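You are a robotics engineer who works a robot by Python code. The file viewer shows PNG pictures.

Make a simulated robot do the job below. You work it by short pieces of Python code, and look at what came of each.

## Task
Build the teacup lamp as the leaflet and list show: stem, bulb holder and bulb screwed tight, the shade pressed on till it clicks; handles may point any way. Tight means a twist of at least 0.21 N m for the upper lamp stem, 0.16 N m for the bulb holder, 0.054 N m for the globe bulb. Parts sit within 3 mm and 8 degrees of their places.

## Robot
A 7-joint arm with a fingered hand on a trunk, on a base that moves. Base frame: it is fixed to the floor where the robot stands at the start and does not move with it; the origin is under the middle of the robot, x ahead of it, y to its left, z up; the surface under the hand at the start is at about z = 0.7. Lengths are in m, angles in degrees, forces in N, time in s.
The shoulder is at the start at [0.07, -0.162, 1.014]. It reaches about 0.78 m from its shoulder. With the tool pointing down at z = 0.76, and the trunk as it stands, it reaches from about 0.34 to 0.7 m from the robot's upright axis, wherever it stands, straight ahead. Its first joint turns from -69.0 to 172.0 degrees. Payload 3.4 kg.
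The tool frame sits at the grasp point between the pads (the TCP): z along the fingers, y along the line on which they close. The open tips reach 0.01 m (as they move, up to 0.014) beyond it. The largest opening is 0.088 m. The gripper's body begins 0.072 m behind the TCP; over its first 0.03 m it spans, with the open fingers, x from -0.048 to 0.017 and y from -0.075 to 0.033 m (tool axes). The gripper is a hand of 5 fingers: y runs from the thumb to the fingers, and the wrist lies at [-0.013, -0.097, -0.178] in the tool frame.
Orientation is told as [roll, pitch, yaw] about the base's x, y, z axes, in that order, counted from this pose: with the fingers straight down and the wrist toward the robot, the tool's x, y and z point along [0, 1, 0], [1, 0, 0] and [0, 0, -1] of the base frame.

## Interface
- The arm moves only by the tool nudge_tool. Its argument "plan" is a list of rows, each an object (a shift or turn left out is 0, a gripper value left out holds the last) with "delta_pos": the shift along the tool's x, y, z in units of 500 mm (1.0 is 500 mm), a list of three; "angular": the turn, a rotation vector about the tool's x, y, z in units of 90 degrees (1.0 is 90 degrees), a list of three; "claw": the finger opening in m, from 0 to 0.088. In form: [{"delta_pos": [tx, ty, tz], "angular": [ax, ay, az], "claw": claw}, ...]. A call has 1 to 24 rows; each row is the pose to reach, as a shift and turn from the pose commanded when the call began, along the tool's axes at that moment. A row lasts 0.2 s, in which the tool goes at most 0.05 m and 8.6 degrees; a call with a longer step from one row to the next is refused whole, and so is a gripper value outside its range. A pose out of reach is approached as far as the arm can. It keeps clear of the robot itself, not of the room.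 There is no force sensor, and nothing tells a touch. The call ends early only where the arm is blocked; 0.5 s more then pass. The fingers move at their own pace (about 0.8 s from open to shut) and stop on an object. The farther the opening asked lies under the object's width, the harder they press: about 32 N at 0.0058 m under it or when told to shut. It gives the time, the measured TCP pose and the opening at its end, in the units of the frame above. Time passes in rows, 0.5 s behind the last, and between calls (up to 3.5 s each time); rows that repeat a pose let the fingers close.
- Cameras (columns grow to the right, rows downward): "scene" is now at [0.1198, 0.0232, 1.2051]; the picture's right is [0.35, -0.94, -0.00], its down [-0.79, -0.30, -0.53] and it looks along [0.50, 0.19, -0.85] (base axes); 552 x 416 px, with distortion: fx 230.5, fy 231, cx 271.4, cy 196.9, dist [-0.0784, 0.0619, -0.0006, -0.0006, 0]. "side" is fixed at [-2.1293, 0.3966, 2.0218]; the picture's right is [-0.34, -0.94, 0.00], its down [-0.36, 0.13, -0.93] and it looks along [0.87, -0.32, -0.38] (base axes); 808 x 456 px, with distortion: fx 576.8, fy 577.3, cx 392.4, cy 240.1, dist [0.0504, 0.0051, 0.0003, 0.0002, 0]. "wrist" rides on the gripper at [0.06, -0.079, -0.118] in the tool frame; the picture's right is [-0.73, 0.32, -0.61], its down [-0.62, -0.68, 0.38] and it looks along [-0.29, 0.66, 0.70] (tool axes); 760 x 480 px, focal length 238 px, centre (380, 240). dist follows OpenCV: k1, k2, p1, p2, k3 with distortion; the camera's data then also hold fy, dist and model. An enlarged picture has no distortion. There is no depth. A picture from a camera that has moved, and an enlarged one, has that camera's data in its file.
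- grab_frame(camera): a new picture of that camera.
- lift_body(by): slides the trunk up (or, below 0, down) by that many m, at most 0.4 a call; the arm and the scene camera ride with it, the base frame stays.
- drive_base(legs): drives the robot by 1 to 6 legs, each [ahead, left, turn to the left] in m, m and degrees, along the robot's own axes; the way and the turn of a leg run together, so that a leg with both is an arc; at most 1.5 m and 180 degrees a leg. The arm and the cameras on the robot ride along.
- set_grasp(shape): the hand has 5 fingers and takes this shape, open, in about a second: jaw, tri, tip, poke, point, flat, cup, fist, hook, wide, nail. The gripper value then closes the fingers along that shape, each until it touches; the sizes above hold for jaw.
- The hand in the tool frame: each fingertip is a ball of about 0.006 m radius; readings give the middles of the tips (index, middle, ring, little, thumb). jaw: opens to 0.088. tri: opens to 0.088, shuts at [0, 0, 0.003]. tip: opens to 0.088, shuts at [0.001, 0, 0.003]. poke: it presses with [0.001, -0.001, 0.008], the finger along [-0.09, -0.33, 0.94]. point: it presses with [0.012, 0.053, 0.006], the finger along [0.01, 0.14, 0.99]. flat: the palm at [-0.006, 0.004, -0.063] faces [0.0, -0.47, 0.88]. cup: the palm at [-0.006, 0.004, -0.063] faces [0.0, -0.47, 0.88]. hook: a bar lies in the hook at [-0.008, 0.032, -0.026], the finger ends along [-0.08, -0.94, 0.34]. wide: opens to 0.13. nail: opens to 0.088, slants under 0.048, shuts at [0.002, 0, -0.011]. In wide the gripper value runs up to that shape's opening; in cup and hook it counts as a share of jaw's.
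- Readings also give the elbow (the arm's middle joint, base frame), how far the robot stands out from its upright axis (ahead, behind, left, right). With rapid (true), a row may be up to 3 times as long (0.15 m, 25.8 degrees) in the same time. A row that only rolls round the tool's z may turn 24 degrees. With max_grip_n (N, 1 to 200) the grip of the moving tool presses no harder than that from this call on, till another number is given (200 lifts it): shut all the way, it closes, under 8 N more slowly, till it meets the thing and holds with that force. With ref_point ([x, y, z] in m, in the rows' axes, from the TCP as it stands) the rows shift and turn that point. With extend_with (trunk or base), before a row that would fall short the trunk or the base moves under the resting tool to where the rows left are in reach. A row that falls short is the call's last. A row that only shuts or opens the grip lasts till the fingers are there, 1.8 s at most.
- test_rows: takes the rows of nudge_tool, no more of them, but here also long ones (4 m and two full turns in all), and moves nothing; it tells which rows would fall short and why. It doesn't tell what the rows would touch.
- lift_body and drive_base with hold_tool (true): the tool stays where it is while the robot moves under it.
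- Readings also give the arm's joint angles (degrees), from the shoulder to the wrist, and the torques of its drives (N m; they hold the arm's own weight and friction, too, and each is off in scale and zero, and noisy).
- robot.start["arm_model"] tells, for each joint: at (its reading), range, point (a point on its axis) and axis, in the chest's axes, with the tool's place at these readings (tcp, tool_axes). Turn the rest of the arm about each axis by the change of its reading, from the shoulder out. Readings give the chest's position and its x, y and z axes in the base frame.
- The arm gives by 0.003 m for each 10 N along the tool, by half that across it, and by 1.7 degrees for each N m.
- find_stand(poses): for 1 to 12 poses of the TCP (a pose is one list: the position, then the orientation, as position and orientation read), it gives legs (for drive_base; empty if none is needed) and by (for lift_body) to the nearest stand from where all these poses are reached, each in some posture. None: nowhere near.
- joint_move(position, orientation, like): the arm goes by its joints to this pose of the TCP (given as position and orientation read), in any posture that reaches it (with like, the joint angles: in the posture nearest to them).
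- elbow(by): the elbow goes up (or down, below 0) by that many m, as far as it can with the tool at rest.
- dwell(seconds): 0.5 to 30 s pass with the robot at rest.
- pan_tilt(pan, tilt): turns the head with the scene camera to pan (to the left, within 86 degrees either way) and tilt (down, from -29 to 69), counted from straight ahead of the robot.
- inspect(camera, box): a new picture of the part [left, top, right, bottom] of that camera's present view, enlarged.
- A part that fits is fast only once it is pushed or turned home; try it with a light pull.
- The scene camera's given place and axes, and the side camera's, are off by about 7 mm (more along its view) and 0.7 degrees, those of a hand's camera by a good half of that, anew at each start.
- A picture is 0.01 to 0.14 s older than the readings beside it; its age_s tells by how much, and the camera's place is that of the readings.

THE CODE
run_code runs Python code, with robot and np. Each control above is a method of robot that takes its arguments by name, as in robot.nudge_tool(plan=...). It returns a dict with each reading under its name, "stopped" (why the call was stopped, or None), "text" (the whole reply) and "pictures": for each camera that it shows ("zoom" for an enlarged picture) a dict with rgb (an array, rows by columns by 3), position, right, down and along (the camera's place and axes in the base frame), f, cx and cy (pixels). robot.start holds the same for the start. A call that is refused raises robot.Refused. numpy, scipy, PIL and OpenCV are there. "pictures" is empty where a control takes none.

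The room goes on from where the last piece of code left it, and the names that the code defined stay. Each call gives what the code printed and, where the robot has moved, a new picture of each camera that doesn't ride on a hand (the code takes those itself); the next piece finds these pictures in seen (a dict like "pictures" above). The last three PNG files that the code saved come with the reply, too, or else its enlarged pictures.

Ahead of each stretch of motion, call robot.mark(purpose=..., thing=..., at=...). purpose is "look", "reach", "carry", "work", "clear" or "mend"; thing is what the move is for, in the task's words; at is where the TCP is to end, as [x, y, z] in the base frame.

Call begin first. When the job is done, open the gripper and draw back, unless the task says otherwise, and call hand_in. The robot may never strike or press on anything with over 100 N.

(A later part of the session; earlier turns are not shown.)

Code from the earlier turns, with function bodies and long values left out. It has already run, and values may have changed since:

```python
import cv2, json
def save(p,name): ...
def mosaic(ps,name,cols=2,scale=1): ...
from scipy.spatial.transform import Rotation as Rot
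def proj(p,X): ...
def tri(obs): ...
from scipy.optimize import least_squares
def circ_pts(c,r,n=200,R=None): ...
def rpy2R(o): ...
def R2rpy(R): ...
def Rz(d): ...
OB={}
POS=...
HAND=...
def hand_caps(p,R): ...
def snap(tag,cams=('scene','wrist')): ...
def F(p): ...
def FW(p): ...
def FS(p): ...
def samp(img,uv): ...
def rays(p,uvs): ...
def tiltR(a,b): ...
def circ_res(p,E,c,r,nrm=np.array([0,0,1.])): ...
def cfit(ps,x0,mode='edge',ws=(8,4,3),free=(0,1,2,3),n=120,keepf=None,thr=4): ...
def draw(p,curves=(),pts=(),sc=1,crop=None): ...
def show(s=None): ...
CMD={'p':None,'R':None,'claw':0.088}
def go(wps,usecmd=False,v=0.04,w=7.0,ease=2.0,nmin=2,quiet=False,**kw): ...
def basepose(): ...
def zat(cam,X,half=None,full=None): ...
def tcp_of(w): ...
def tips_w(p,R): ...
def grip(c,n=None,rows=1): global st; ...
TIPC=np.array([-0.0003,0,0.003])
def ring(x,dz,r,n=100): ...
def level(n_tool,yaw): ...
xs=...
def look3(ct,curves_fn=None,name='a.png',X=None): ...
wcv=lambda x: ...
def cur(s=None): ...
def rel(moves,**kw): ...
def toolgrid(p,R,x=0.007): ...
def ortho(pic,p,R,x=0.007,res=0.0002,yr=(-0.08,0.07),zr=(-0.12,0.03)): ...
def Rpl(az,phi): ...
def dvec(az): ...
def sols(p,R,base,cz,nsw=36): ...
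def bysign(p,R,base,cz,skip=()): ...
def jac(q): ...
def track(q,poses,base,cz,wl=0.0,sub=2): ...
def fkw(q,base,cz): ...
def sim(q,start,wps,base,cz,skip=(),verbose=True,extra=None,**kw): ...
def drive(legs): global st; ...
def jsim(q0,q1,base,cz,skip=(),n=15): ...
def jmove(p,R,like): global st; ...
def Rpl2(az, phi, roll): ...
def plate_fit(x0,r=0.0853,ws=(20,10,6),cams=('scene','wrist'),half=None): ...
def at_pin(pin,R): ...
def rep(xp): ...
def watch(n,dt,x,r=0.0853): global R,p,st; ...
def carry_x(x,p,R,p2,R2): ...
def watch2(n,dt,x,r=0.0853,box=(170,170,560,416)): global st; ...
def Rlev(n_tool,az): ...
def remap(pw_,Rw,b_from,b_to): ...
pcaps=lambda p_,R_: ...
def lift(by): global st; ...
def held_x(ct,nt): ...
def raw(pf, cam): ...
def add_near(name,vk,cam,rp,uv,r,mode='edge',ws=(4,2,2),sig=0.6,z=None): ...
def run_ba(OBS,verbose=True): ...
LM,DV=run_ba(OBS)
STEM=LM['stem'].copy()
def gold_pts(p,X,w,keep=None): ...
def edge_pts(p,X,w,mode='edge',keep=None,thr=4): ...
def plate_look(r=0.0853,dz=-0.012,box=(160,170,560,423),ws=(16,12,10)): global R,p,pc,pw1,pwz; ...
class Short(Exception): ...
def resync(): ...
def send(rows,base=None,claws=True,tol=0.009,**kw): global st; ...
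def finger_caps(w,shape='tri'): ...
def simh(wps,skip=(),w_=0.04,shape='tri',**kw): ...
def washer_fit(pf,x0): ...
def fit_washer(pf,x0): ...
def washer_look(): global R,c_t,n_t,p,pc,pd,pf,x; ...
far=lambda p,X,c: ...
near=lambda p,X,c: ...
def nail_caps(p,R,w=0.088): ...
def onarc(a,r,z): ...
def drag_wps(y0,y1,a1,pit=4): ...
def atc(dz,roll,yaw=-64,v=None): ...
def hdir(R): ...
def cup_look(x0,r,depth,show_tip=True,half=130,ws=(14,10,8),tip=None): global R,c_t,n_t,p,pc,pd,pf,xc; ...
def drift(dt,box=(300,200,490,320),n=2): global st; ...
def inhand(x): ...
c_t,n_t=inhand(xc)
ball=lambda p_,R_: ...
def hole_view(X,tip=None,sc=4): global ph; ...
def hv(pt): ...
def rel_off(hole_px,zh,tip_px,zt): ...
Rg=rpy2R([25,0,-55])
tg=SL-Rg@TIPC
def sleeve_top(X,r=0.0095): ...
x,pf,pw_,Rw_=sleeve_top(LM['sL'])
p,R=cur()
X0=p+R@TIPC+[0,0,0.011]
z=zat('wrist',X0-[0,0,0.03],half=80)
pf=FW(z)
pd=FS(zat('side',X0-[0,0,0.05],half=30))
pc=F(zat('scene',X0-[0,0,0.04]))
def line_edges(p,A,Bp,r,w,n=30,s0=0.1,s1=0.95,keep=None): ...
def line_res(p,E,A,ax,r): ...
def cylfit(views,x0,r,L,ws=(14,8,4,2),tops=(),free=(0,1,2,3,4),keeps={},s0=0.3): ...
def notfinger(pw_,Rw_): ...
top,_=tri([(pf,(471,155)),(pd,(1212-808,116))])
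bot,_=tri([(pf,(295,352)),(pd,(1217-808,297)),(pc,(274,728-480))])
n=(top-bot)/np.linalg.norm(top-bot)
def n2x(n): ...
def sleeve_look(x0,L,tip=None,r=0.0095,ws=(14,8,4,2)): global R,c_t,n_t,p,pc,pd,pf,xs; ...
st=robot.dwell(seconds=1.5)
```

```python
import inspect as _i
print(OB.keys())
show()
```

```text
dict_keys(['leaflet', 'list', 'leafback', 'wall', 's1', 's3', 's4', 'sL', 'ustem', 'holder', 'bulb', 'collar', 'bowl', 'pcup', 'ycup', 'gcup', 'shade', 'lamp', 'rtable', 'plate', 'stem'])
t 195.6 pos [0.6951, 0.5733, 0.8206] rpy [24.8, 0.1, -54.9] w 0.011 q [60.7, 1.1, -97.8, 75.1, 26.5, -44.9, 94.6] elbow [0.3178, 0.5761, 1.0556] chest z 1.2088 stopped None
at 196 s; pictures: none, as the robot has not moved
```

```python
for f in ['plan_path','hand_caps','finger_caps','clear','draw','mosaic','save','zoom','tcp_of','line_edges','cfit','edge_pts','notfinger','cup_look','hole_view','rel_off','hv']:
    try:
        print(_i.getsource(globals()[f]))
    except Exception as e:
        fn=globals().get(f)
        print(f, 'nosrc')
print(OB)
d=snap('resume',('scene','wrist','side'))
save(d['scene']['rgb'],'a.png');save(d['wrist']['rgb'],'b.png');save(d['side']['rgb'],'c.png')
```

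```text
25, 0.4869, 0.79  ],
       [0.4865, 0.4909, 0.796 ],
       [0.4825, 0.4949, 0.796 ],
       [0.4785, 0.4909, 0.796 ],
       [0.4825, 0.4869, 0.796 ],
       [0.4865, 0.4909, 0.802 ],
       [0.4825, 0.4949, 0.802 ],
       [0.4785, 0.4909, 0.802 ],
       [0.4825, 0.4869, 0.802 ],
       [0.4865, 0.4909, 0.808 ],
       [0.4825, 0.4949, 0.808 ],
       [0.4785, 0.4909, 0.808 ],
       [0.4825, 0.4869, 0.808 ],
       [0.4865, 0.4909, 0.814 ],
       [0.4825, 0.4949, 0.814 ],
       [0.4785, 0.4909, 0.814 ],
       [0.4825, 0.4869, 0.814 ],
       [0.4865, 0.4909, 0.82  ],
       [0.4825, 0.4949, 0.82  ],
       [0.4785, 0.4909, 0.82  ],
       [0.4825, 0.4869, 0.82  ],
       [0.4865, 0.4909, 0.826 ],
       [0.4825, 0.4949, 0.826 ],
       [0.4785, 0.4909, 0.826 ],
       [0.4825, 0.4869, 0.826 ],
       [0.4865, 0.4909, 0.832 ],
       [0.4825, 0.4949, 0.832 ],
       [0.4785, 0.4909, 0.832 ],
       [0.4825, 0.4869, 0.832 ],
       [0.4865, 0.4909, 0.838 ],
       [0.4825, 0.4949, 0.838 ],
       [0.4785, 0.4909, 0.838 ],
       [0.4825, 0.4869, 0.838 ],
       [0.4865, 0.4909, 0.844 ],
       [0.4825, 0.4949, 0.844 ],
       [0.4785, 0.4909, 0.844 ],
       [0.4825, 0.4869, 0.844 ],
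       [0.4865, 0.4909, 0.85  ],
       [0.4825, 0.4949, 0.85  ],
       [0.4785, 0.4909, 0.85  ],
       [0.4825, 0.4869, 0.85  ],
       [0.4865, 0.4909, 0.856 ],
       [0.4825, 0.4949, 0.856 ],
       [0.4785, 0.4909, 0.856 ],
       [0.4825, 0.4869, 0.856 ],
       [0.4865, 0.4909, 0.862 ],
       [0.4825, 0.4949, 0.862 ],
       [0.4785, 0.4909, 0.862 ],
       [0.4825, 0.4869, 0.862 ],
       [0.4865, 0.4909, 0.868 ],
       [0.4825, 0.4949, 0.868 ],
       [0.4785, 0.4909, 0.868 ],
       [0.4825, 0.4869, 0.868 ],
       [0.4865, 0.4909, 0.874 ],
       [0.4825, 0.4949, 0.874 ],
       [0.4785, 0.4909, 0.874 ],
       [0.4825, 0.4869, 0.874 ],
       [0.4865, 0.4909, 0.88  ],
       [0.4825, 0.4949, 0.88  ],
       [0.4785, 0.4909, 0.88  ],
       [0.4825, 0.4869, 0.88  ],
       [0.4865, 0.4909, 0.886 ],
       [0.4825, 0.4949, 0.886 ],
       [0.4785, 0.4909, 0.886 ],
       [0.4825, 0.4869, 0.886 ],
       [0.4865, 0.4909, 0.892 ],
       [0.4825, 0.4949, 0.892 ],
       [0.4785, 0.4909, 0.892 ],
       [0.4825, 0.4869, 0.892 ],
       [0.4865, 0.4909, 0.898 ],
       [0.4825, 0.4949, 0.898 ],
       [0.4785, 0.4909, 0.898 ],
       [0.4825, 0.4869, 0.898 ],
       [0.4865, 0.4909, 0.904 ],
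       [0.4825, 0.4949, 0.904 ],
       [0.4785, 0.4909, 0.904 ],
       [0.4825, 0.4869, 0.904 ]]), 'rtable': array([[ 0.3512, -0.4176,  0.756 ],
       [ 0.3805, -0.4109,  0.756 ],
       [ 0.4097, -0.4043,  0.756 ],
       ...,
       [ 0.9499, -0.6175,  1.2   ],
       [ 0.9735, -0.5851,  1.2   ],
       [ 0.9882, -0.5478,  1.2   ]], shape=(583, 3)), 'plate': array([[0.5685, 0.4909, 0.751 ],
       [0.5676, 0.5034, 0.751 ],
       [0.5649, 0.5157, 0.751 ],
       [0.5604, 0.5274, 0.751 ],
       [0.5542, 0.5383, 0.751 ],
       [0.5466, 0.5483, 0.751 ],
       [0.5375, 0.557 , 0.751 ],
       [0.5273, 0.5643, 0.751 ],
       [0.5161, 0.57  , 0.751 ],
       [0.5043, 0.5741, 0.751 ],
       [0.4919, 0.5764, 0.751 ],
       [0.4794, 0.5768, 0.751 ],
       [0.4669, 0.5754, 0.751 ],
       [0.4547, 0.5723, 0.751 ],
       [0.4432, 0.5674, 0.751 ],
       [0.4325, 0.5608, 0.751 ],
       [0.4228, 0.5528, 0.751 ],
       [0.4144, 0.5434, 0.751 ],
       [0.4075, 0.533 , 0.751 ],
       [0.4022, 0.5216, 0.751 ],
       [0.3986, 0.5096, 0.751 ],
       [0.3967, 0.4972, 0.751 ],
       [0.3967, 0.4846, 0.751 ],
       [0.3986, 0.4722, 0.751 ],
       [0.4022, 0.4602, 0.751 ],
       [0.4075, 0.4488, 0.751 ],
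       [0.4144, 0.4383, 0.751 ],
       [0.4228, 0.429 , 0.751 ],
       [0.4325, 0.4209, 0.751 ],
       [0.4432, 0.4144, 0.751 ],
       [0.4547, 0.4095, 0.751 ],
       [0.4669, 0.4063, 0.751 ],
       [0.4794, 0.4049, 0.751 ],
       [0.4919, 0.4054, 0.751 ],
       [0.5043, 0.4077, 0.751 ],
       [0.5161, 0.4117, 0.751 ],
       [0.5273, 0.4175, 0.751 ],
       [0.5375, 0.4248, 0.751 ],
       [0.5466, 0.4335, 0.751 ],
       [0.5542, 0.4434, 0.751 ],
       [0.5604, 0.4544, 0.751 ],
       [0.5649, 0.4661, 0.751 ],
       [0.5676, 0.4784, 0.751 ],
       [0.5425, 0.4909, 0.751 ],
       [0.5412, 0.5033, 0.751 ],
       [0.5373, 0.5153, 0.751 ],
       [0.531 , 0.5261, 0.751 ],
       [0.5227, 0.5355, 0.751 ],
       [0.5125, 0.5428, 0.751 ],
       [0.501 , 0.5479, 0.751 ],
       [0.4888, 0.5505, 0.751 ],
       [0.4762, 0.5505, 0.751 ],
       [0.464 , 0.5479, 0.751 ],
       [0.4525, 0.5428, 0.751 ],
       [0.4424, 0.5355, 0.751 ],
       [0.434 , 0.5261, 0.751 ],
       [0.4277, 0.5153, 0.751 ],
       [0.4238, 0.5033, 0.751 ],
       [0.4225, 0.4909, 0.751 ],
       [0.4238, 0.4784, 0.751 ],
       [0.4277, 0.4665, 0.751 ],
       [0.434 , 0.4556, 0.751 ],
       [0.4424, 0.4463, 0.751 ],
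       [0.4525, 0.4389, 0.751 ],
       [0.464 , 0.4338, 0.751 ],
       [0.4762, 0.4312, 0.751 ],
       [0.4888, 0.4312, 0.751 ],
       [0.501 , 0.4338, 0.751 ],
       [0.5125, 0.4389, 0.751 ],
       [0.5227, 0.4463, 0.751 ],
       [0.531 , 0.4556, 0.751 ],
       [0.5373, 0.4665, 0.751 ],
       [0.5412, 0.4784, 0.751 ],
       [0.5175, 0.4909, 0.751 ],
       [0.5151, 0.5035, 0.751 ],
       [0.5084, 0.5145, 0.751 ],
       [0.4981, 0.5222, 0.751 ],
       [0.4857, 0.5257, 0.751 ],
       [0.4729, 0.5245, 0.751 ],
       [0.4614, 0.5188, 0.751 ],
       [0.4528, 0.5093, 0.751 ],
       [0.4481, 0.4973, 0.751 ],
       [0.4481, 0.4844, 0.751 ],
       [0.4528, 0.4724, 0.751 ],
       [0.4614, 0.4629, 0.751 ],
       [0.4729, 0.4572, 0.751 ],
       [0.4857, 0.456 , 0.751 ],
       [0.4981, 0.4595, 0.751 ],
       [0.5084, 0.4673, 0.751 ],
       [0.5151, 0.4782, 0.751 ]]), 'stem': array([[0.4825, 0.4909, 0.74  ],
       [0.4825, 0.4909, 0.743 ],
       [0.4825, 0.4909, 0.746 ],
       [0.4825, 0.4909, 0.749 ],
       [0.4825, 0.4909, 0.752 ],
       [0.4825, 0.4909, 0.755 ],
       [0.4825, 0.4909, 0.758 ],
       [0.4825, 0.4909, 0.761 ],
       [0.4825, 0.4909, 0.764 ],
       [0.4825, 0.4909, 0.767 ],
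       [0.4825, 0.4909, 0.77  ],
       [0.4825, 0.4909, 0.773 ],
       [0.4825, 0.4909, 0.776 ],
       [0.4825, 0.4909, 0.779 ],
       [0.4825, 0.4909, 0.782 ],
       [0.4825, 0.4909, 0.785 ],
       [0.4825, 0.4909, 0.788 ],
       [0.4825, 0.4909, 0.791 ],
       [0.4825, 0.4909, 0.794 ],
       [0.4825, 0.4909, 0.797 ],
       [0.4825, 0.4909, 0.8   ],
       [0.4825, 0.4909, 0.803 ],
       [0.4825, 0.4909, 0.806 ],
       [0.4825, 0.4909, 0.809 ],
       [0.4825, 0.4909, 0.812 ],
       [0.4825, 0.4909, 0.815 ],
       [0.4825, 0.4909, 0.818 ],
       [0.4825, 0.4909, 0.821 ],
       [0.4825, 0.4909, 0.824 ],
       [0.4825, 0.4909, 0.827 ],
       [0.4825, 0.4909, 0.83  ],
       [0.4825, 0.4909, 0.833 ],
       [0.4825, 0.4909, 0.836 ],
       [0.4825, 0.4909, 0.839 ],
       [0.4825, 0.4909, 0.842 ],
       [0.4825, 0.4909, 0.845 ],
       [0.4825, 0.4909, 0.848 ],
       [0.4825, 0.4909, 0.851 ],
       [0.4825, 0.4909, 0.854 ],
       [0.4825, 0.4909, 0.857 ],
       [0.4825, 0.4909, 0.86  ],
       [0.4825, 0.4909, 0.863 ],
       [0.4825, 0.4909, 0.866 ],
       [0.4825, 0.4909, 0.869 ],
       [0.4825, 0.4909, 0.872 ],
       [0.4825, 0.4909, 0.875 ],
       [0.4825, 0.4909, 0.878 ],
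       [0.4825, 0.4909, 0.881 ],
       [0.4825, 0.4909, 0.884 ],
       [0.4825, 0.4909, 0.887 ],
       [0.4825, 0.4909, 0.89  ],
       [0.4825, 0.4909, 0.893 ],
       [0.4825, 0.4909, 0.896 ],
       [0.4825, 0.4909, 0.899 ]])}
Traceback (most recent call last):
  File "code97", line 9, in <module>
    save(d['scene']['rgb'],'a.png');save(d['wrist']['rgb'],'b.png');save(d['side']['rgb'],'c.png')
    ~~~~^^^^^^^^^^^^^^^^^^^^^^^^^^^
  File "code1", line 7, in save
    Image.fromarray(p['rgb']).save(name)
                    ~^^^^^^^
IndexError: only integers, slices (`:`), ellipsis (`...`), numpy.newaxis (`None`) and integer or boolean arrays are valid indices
at 196 s; pictures: none, as the robot has not moved
```

```python
save(d['scene'],'a.png');save(d['wrist'],'b.png');save(d['side'],'c.png')
```

```text
at 196 s; pictures: a.png, b.png, c.png
```

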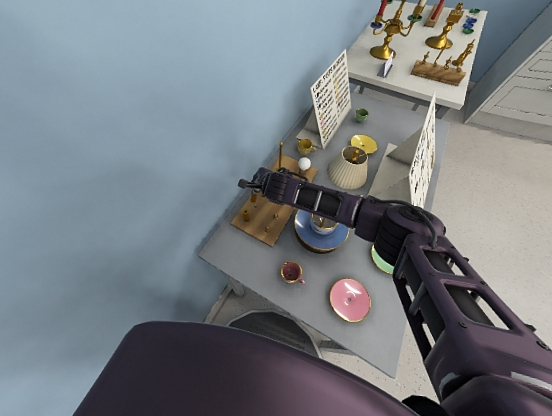

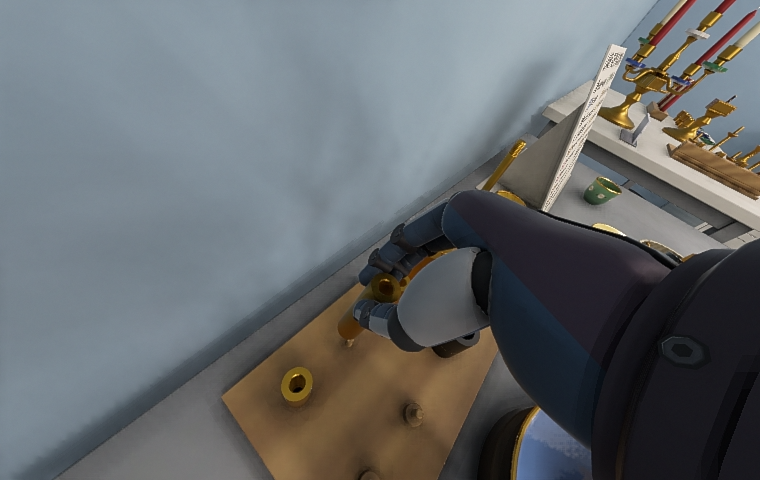

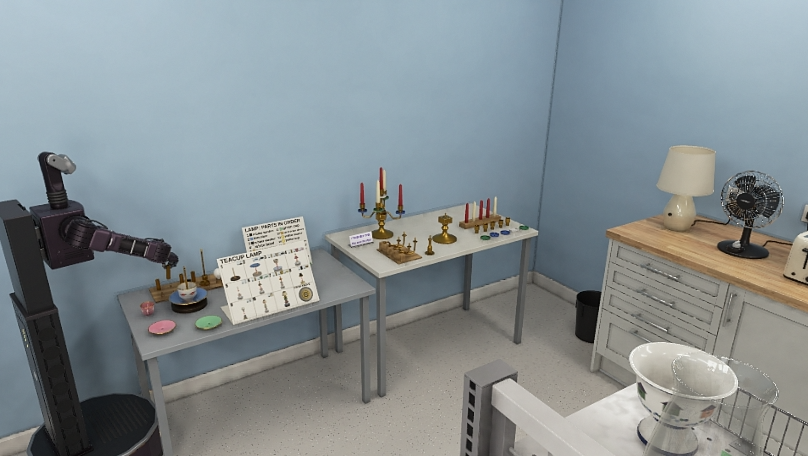

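```python
np.set_printoptions(precision=4,suppress=True,linewidth=160)
resync()
OB.pop('sL',None)
print(c_t,n_t)
LSL=0.076
for yaw in(-55,-62,-68,-75):
    Rl=level(n_t,yaw);print(yaw,R2rpy(Rl))
    pT=STEM+[0,0,LSL+0.007]-Rl@c_t
    p0=CMD['p']
    w=[(p0+[-0.04,-0.015,0.09],None),(pT+[0.05,0.02,0.012],Rl),(pT,Rl)]
    r=simh(w,w_=0.019)
    # lowering with roll
    Rl2=Rl@Rot.from_rotvec([0,np.radians(0),0]).as_matrix()
    for roll in(25,30):
        R2=rpy2R([roll,0,yaw]);p2=np.array([STEM[0],STEM[1],0.823])-R2@c_t
        r2=sim(r['q'],r['end'],[(pT-[0,0,0.03],Rl),((pT+p2)/2,R2),(p2,R2)],*basepose(),extra=finger_caps(0.019))
```

```text
[-0.0004  0.0013 -0.0092] [ 0.2985  0.0228 -0.9541]
-55 [ 17.3714  -1.3055 -55.    ]
q [ 82  44 -95 120  46 -56  82] margin 20 err 0.000 |q6|min 45 dq 7 ez 1.06 arm 0.094 lamp hand 0.057 s3 rows 10
q [ 59  40 -97 100  28 -33  85] margin 25 err 0.000 |q6|min 33 dq 8 ez 1.08 arm 0.093 lamp hand 0.004 lamp rows 6
q [ 58  41 -96  98  30 -27  84] margin 25 err 0.000 |q6|min 27 dq 8 ez 1.07 arm 0.097 lamp hand 0.004 lamp rows 7
-62 [ 17.3714  -1.3055 -62.    ]
q [ 80  42 -93 122  42 -63  91] margin 14 err 0.000 |q6|min 45 dq 7 ez 1.06 arm 0.094 lamp hand 0.057 s3 rows 10
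q [ 58  39 -96 103  20 -40  96] margin 19 err 0.000 |q6|min 40 dq 8 ez 1.07 arm 0.093 lamp hand 0.004 lamp rows 6
q [ 55  41 -94 101  20 -34  97] margin 19 err 0.000 |q6|min 34 dq 8 ez 1.06 arm 0.097 lamp hand 0.004 lamp rows 7
-68 [ 17.3714  -1.3055 -68.    ]
q [ 79  41 -92 123  39 -69  97] margin 9 err 0.000 |q6|min 45 dq 7 ez 1.06 arm 0.094 lamp hand 0.057 s3 rows 10
q [ 57  39 -95 104  16 -46 104] margin 13 err 0.000 |q6|min 46 dq 8 ez 1.06 arm 0.093 lamp hand 0.004 lamp rows 6
q [ 54  40 -93 103  14 -40 105] margin 13 err 0.000 |q6|min 40 dq 8 ez 1.06 arm 0.097 lamp hand 0.004 lamp rows 7
-75 [ 17.3714  -1.3055 -75.    ]
q [ 77  38 -90 124  37 -77 104] margin 2 err 0.000 |q6|min 45 dq 7 ez 1.06 arm 0.094 lamp hand 0.057 s3 rows 10
q [ 54  37 -93 106  12 -53 110] margin 5 err 0.000 |q6|min 53 dq 8 ez 1.05 arm 0.093 lamp hand 0.003 lamp rows 6
q [ 52  39 -91 105  10 -48 112] margin 5 err 0.000 |q6|min 48 dq 8 ez 1.05 arm 0.097 lamp hand 0.004 lamp rows 7
at 196 s; pictures: none, as the robot has not moved
```

```python
Rl=level(n_t,-60)
pT=STEM+[0,0,LSL+0.008]-Rl@c_t
p0=CMD['p']
robot.mark(purpose='carry',thing='long brass sleeve',at=[float(x) for x in pT])
go([(p0+[-0.04,-0.015,0.09],None),(pT+[0.05,0.02,0.012],Rl),(pT,Rl)],usecmd=True,v=0.035)
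xs_=sleeve_look(held_x(c_t,n_t),LSL)
```

```text
t 198.3 pos [0.4835, 0.4927, 0.975] rpy [17.6, -1.4, -60.0] w 0.0103 q [80.8, 42.0, -94.1, 121.4, 42.5, -61.3, 89.3] elbow [0.1172, 0.5208, 1.1662] chest z 1.2085 stopped None
  rows 11 err mm [-1.9 -1.  -0.5] deg [ 0.   -0.25 -0.08]
wrist top [0.4801 0.4886 0.9831] tilt [ 3.4 -1.1] bottom-tip [-1.   2.2  7.1] (0.1, 99)
all top [0.4795 0.4902 0.9852] tilt [ 2.7 -1.4] bottom-tip [-1.1  2.9  9.2] (0.53, 208)
fixed top [0.4816 0.4896 0.9846] tilt [ 3.3 -1.4] bottom-tip [1.  3.1 8.6] (0.44, 157)
c_t [-0.0008  0.0021 -0.0089] n_t [ 0.2569  0.0666 -0.9641] [[0.0084, 0.0066, 0.0022], [-0.0096, 0.0122, 0.0038], [0.002, -0.012, 0.002]]
at 198 s; pictures: scene, side, a.png
```

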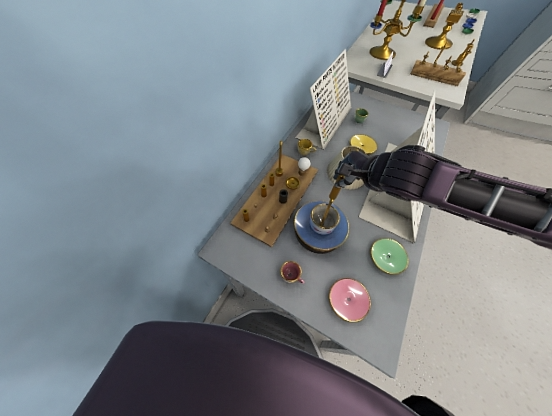

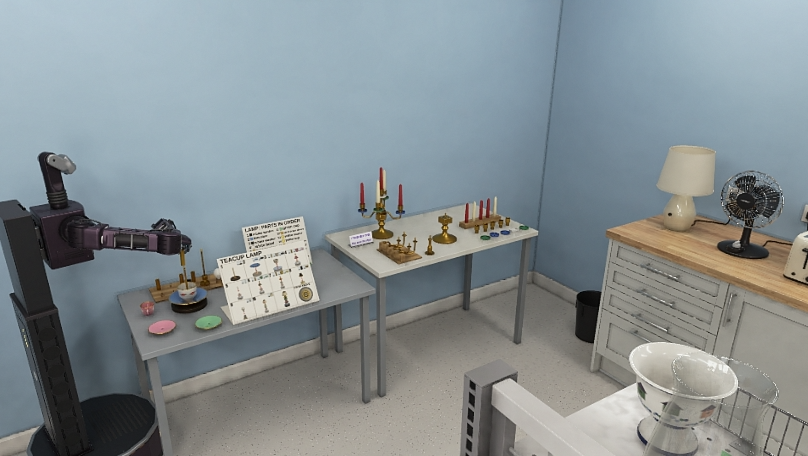

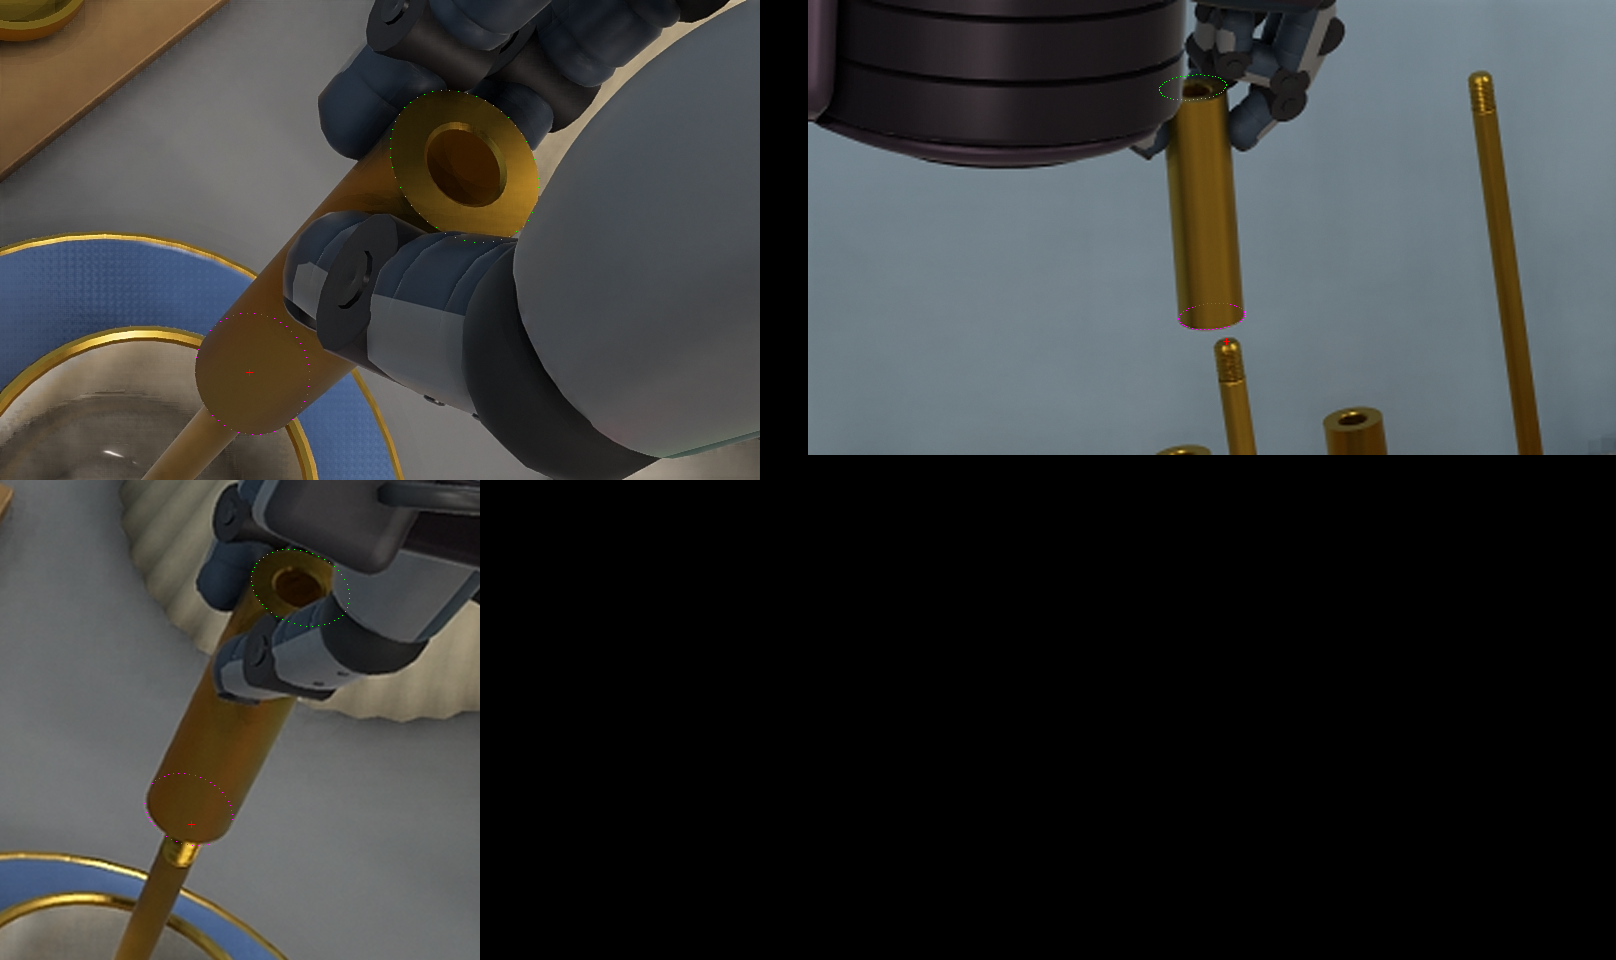

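```python
def linefit(p,top,bot,r,ws=(16,8,3),keep=None,s0=0.05,tilt=True):
    """lateral shift (across the view) of a rod's two ends"""
    top=np.array(top,float);bot=np.array(bot,float);n=(top-bot)/np.linalg.norm(top-bot);v=(top+bot)/2-p['position'];l=np.cross(v,n);l/=np.linalg.norm(l);a=np.zeros(2)
    for w in ws:
        E=line_edges(p,top+l*a[0],bot+l*a[1],r,w,s0=s0,keep=keep)
        def f(y):
            y=y if tilt else [y[0],y[0]]
            t=top+l*y[0];b=bot+l*y[1];return line_res(p,E,t,(t-b)/np.linalg.norm(t-b),r)
        s=least_squares(f,a if tilt else a[:1],loss='cauchy',f_scale=0.7,x_scale=1e-3);a=s.x if tilt else np.r_[s.x,s.x]
    return a,l,(round(float(np.median(np.abs(s.fun))),2),len(s.fun))
def sleeve_off(x,L,tip=None,r=0.0095,views=None,zs=(0.016,0.05)):
    T=STEM if tip is None else tip;n=tiltR(*x[3:])[:,2];A=[];b=[];nf=notfinger(*cur())
    for nm,p_,z0 in zip(('wrist','side','scene'),views or (pf,pd,pc),(0.025,zs[0],zs[0])):
        k=p_['f']/np.linalg.norm(T-p_['position'])/1000
        a1,l1,e1=linefit(p_,T-[0,0,z0],T-[0,0,z0+zs[1]-zs[0]],0.004,ws=(max(3,2.5*k),max(2,k),2),tilt=False)
        a2,l2,e2=linefit(p_,x[:3]-n*L*0.4,x[:3]-n*L,r,ws=(max(3,3*k),max(2,k),2),keep=nf)
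        o=(x[:3]-n*L+l2*a2[1]-T)@l1-a1[0]
        print(nm,'dir',l1.round(2),'stem %.1f'%(a1[0]*1e3),e1,'sleeve',(a2*1e3).round(1),e2,'off %.1f'%(o*1e3))
        A.append(l1[:2]);b.append(o)
    o=np.linalg.lstsq(np.array(A),np.array(b),rcond=None)[0];print('offset',o*1e3,'res',(np.array(A)@o-b)*1e3);return o
o=sleeve_off(xs_[1],LSL)
```

```text
wrist dir [-0.97 -0.23  0.  ] stem 1.7 (0.27, 59) sleeve [ 0.1 -0.1] (0.61, 37) off -1.3
side dir [ 0.04 -1.    0.  ] stem -0.0 (0.41, 39) sleeve [ 0.4 -0.3] (0.55, 60) off -3.2
scene dir [-0.96 -0.27  0.  ] stem -0.3 (0.33, 60) sleeve [-2. -2.] (0.43, 58) off -1.4
offset [0.5862 3.208 ] res [-0.0168 -0.0007  0.017 ]
at 198 s; pictures: none, as the robot has not moved
```

```python
def straighten(x,L,shift,frac=1.0):
    """commanded pose that turns the held part upright about its lower end and shifts it"""
    n=tiltR(*x[3:])[:,2];b=x[:3]-n*L;ax=np.cross(n,[0,0,1]);dR=Rot.from_rotvec(ax*frac).as_matrix()
    return b+dR@(CMD['p']-b)+np.array(shift),dR@CMD['R']
xa=xs_[1].copy();xa[3:]=np.radians([3.2,-1.3])
p1,R1=straighten(xa,LSL,[-o[0],-o[1],-0.005])
go([(p1,R1)],usecmd=True,v=0.01)
xs_=sleeve_look(held_x(c_t,n_t),LSL);o=sleeve_off(xs_[1],LSL)
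```

```text
t 199.2 pos [0.4851, 0.4925, 0.97] rpy [14.8, -3.6, -59.9] w 0.0114 q [80.2, 40.6, -94.9, 122.4, 38.0, -64.4, 90.6] elbow [0.1241, 0.5182, 1.1634] chest z 1.2085 stopped None
  rows 3 err mm [-1.3 -1.  -0.7] deg [-0.09 -0.24 -0.08]
wrist top [0.4817 0.4905 0.9782] tilt [-0.5 -0. ] bottom-tip [-0.8 -1.   2. ] (0.12, 105)
all top [0.4816 0.4907 0.9785] tilt [-0.5 -0.1] bottom-tip [-0.8 -0.9  2.3] (0.32, 214)
fixed top [0.483  0.4908 0.9799] tilt [-0.6 -0.5] bottom-tip [ 1.1 -0.9  3.8] (0.41, 155)
c_t [-0.0006  0.002  -0.0093] n_t [ 0.2585  0.0562 -0.9644] [[0.0084, 0.0066, 0.0022], [-0.0078, 0.0129, 0.0033], [0.0013, -0.0126, 0.0021]]
wrist dir [-0.99 -0.16  0.  ] stem 1.5 (0.3, 51) sleeve [ 0. -0.] (0.09, 38) off -0.6
side dir [ 0.04 -1.    0.  ] stem -0.0 (0.44, 39) sleeve [ 0.1 -0.1] (0.51, 60) off 0.7
scene dir [-0.96 -0.27  0.  ] stem -0.1 (0.32, 60) sleeve [-1.7 -1.7] (0.38, 57) off -0.6
offset [ 0.7615 -0.6996] res [-0.0555 -0.0063  0.0566]
at 199 s; pictures: scene, side, a.png
```

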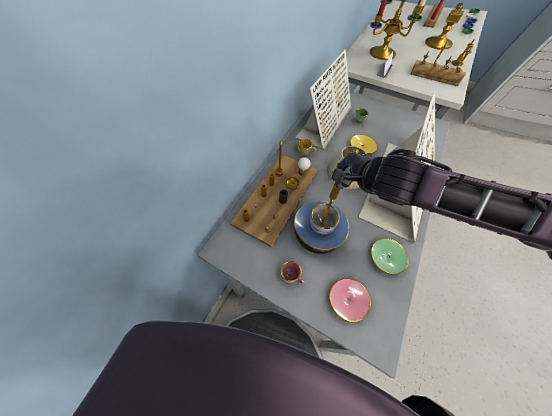

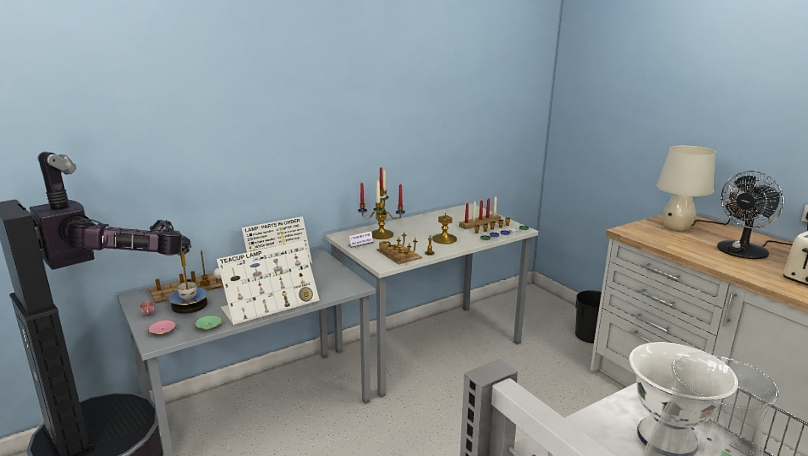

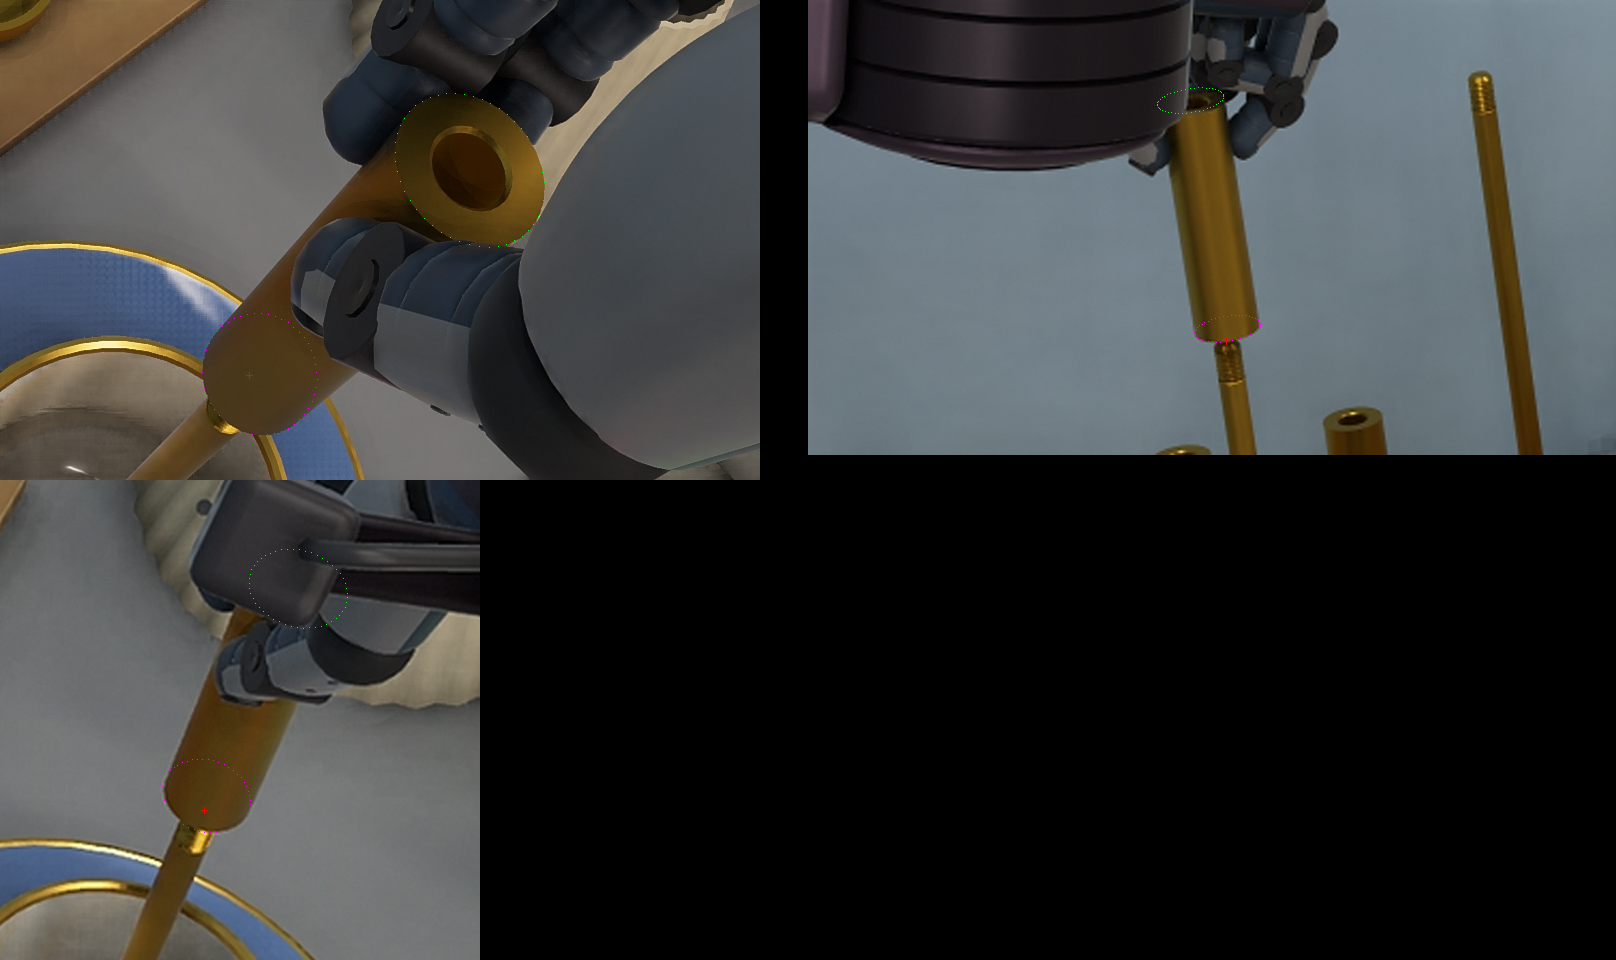

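```python
rel([[-0.0007,0.0006,-0.001],[-0.0007,0.0006,-0.022]],v=0.006)
xs_=sleeve_look(held_x(c_t,n_t),LSL)
```

```text
t 200.9 pos [0.4828, 0.4943, 0.9472] rpy [14.8, -3.6, -59.9] w 0.0 q [76.8, 40.5, -95.7, 121.5, 34.0, -63.3, 91.3] elbow [0.1252, 0.5212, 1.1484] chest z 1.2085 stopped None
  rows 6 err mm [-1.7 -0.6 -0.7] deg [-0.12 -0.21 -0.04]
wrist top [0.4834 0.4906 0.9557] tilt [-1.2 -0.3] bottom-tip [  1.3  -1.9 -20.5] (0.49, 26)
all top [0.484  0.4883 0.9527] tilt [-2.5 -0.1] bottom-tip [  1.7  -5.9 -23.4] (0.54, 44)
fixed top [0.4879 0.4849 0.9522] tilt [0.3 4. ] bottom-tip [  0.1  -5.6 -23.8] (0.31, 28)
c_t [ 0.0005  0.0028 -0.0076] n_t [ 0.26    0.0427 -0.9647] [[0.0067, 0.0034, 0.0046], [-0.0072, 0.0046, 0.0032], [0.0001, -0.0053, 0.0031]]
at 201 s; pictures: scene, side, a.png
```

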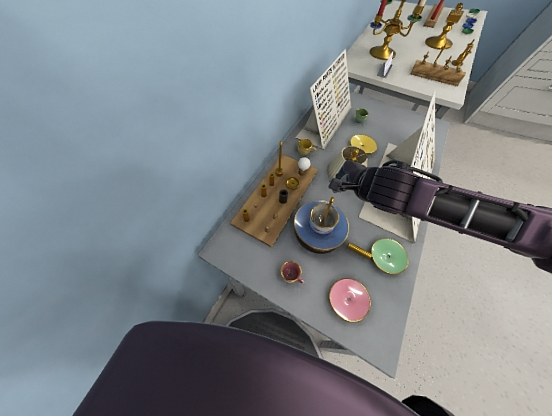

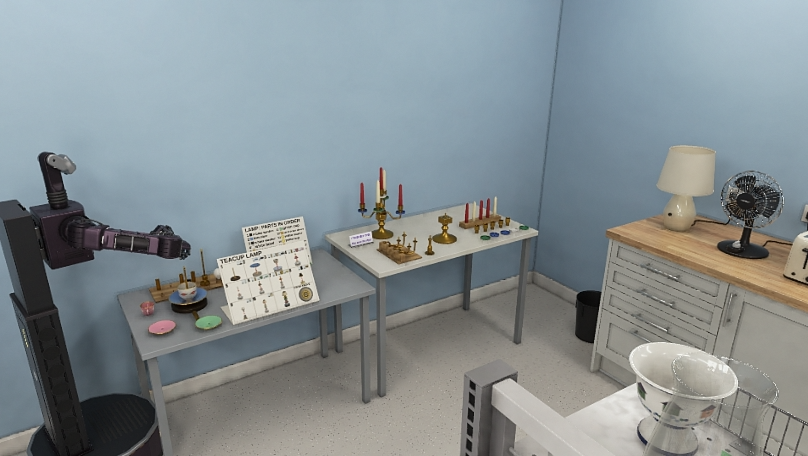

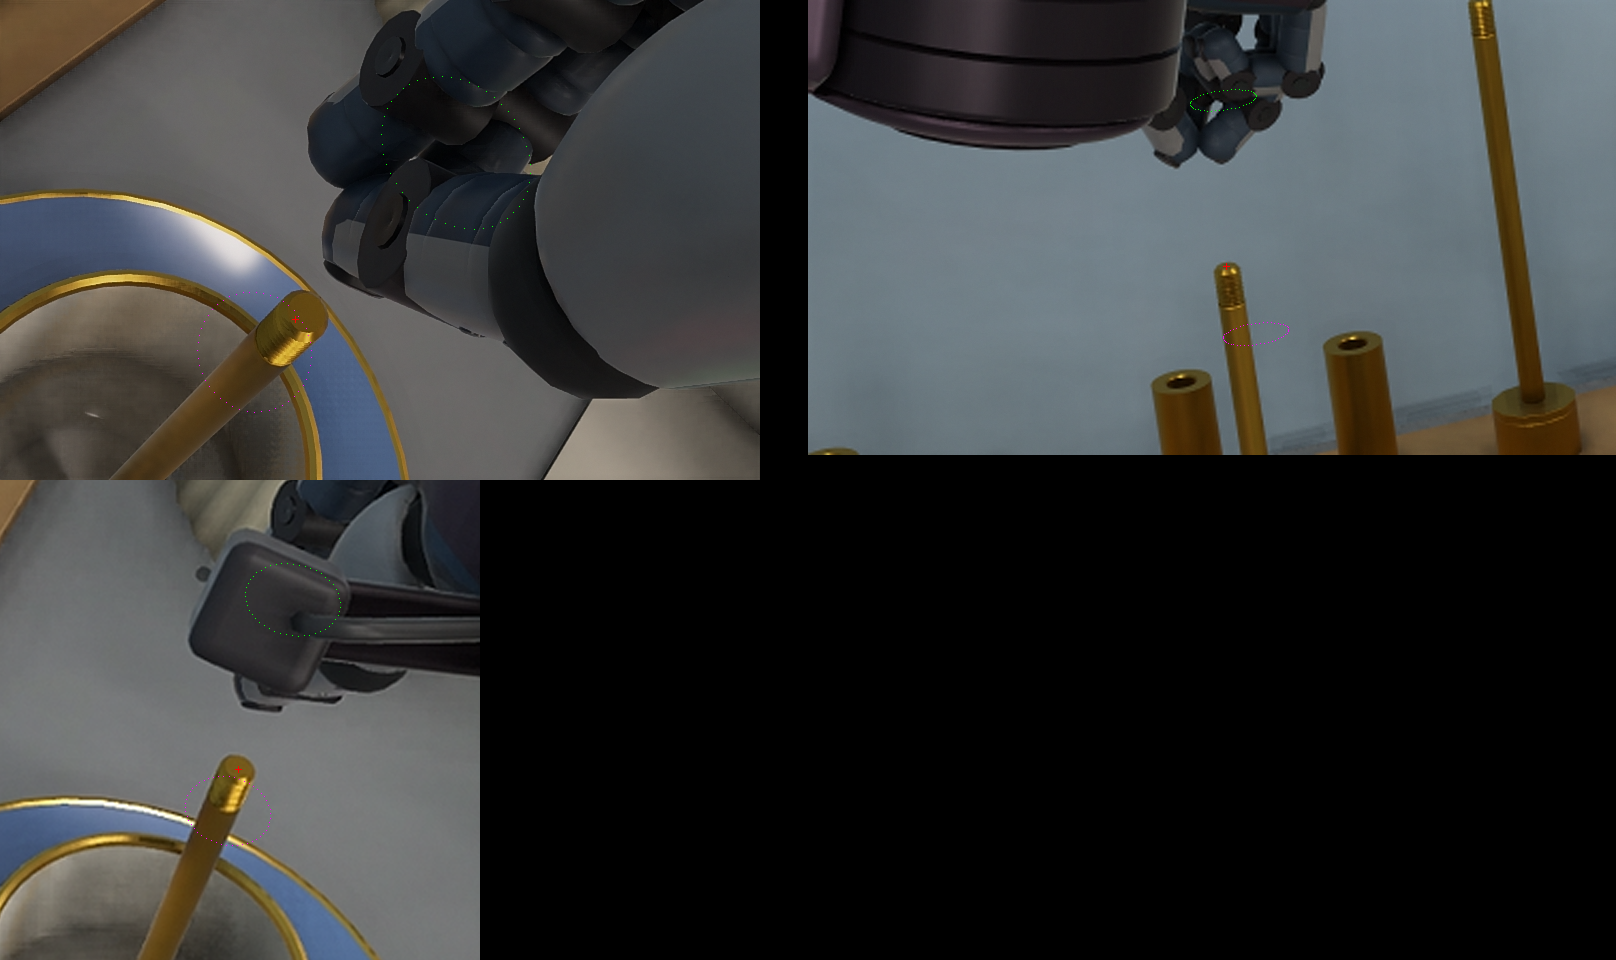

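```python
z1=zat('scene',np.array([0.36,0.46,0.71]),half=60);z2=zat('scene',np.array([0.4825,0.49,0.77]),half=46);z3=zat('side',np.array([0.38,0.47,0.73]),half=45)
w1=robot.grab_frame(camera='wrist')['pictures']['wrist']
mosaic([z1,z2,z3,w1],'a.png')
show()
```

```text
t 200.9 pos [0.4828, 0.4943, 0.9472] rpy [14.8, -3.6, -59.9] w 0.0 q [76.8, 40.5, -95.7, 121.5, 34.0, -63.3, 91.3] elbow [0.1252, 0.5212, 1.1484] chest z 1.2085 stopped None
at 201 s; pictures: a.png
```

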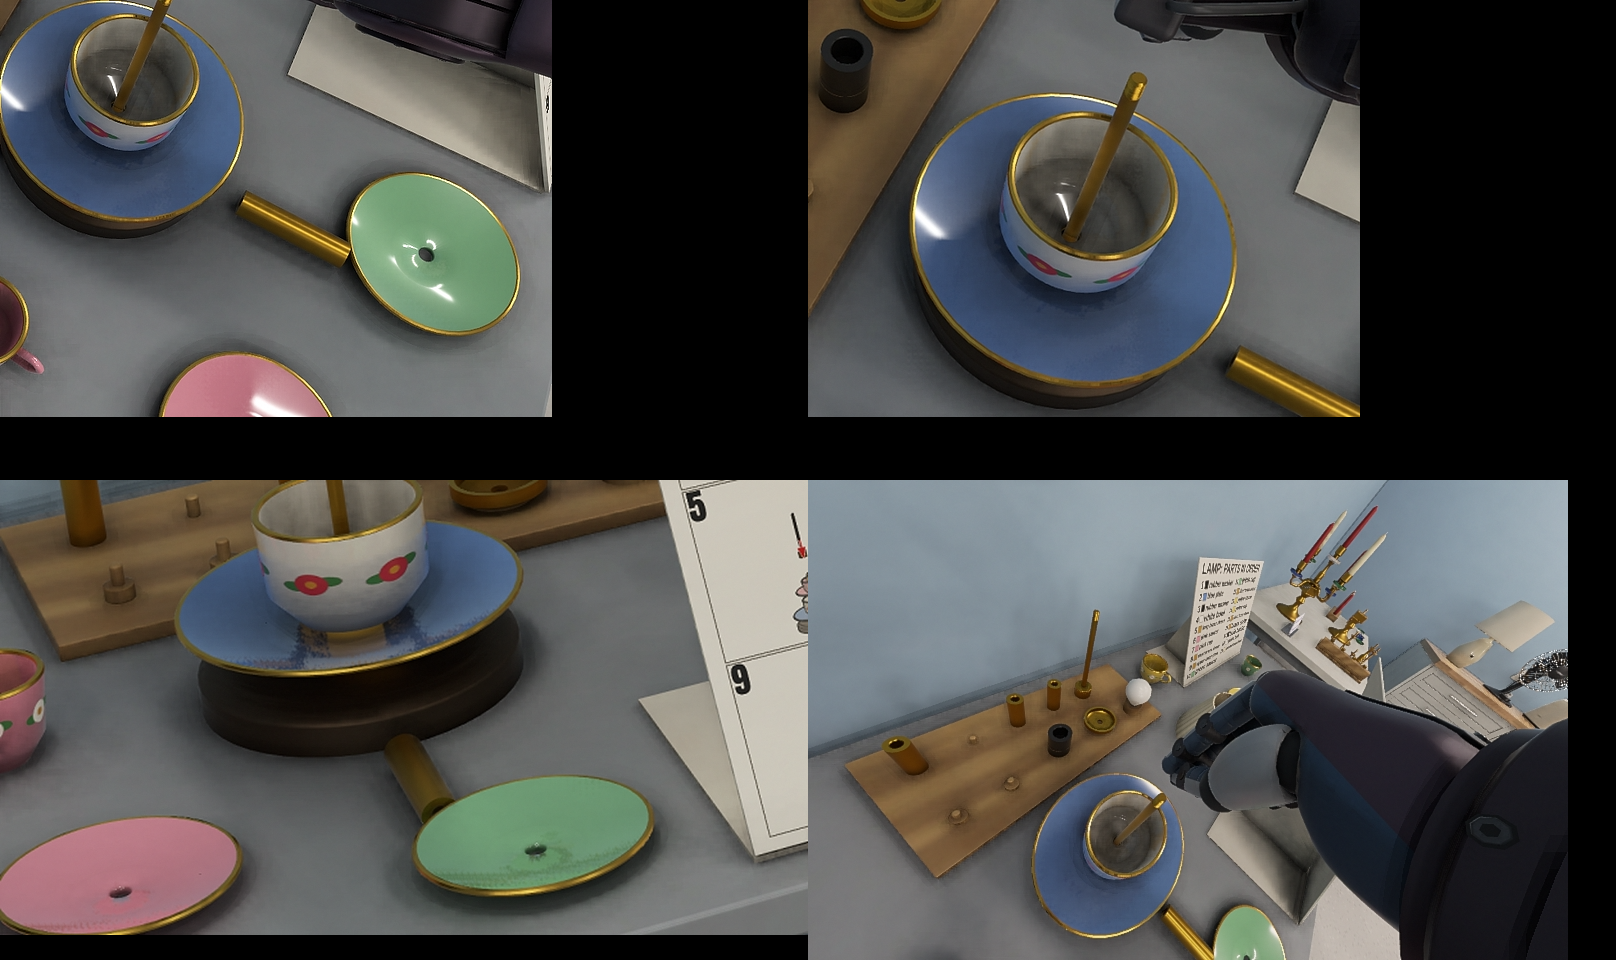

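```python
TZ=0.6995
pc=F(zat('scene',np.array([0.355,0.455,0.71])));pd=FS(zat('side',np.array([0.355,0.455,0.71]),half=25));zw=zat('wrist',np.array([0.355,0.455,0.71]),half=75);pf=FW(zw)
mosaic([pc,pd,pf],'a.png')
print(HAND)
```

```text
[((-0.0126, -0.0968, -0.1778), (-0.0126, -0.07, -0.142), 0.043), ((-0.013, -0.06, -0.128), (-0.014, -0.018, -0.088), 0.033), ((0.06, -0.079, -0.118), (0.065, -0.092, -0.135), 0.022), ((0.06, -0.085, -0.13), (-0.01, -0.07, -0.14), 0.012), ((0.006, 0.018, -0.07), (-0.034, 0.018, -0.075), 0.014)]
at 201 s; pictures: a.png
```

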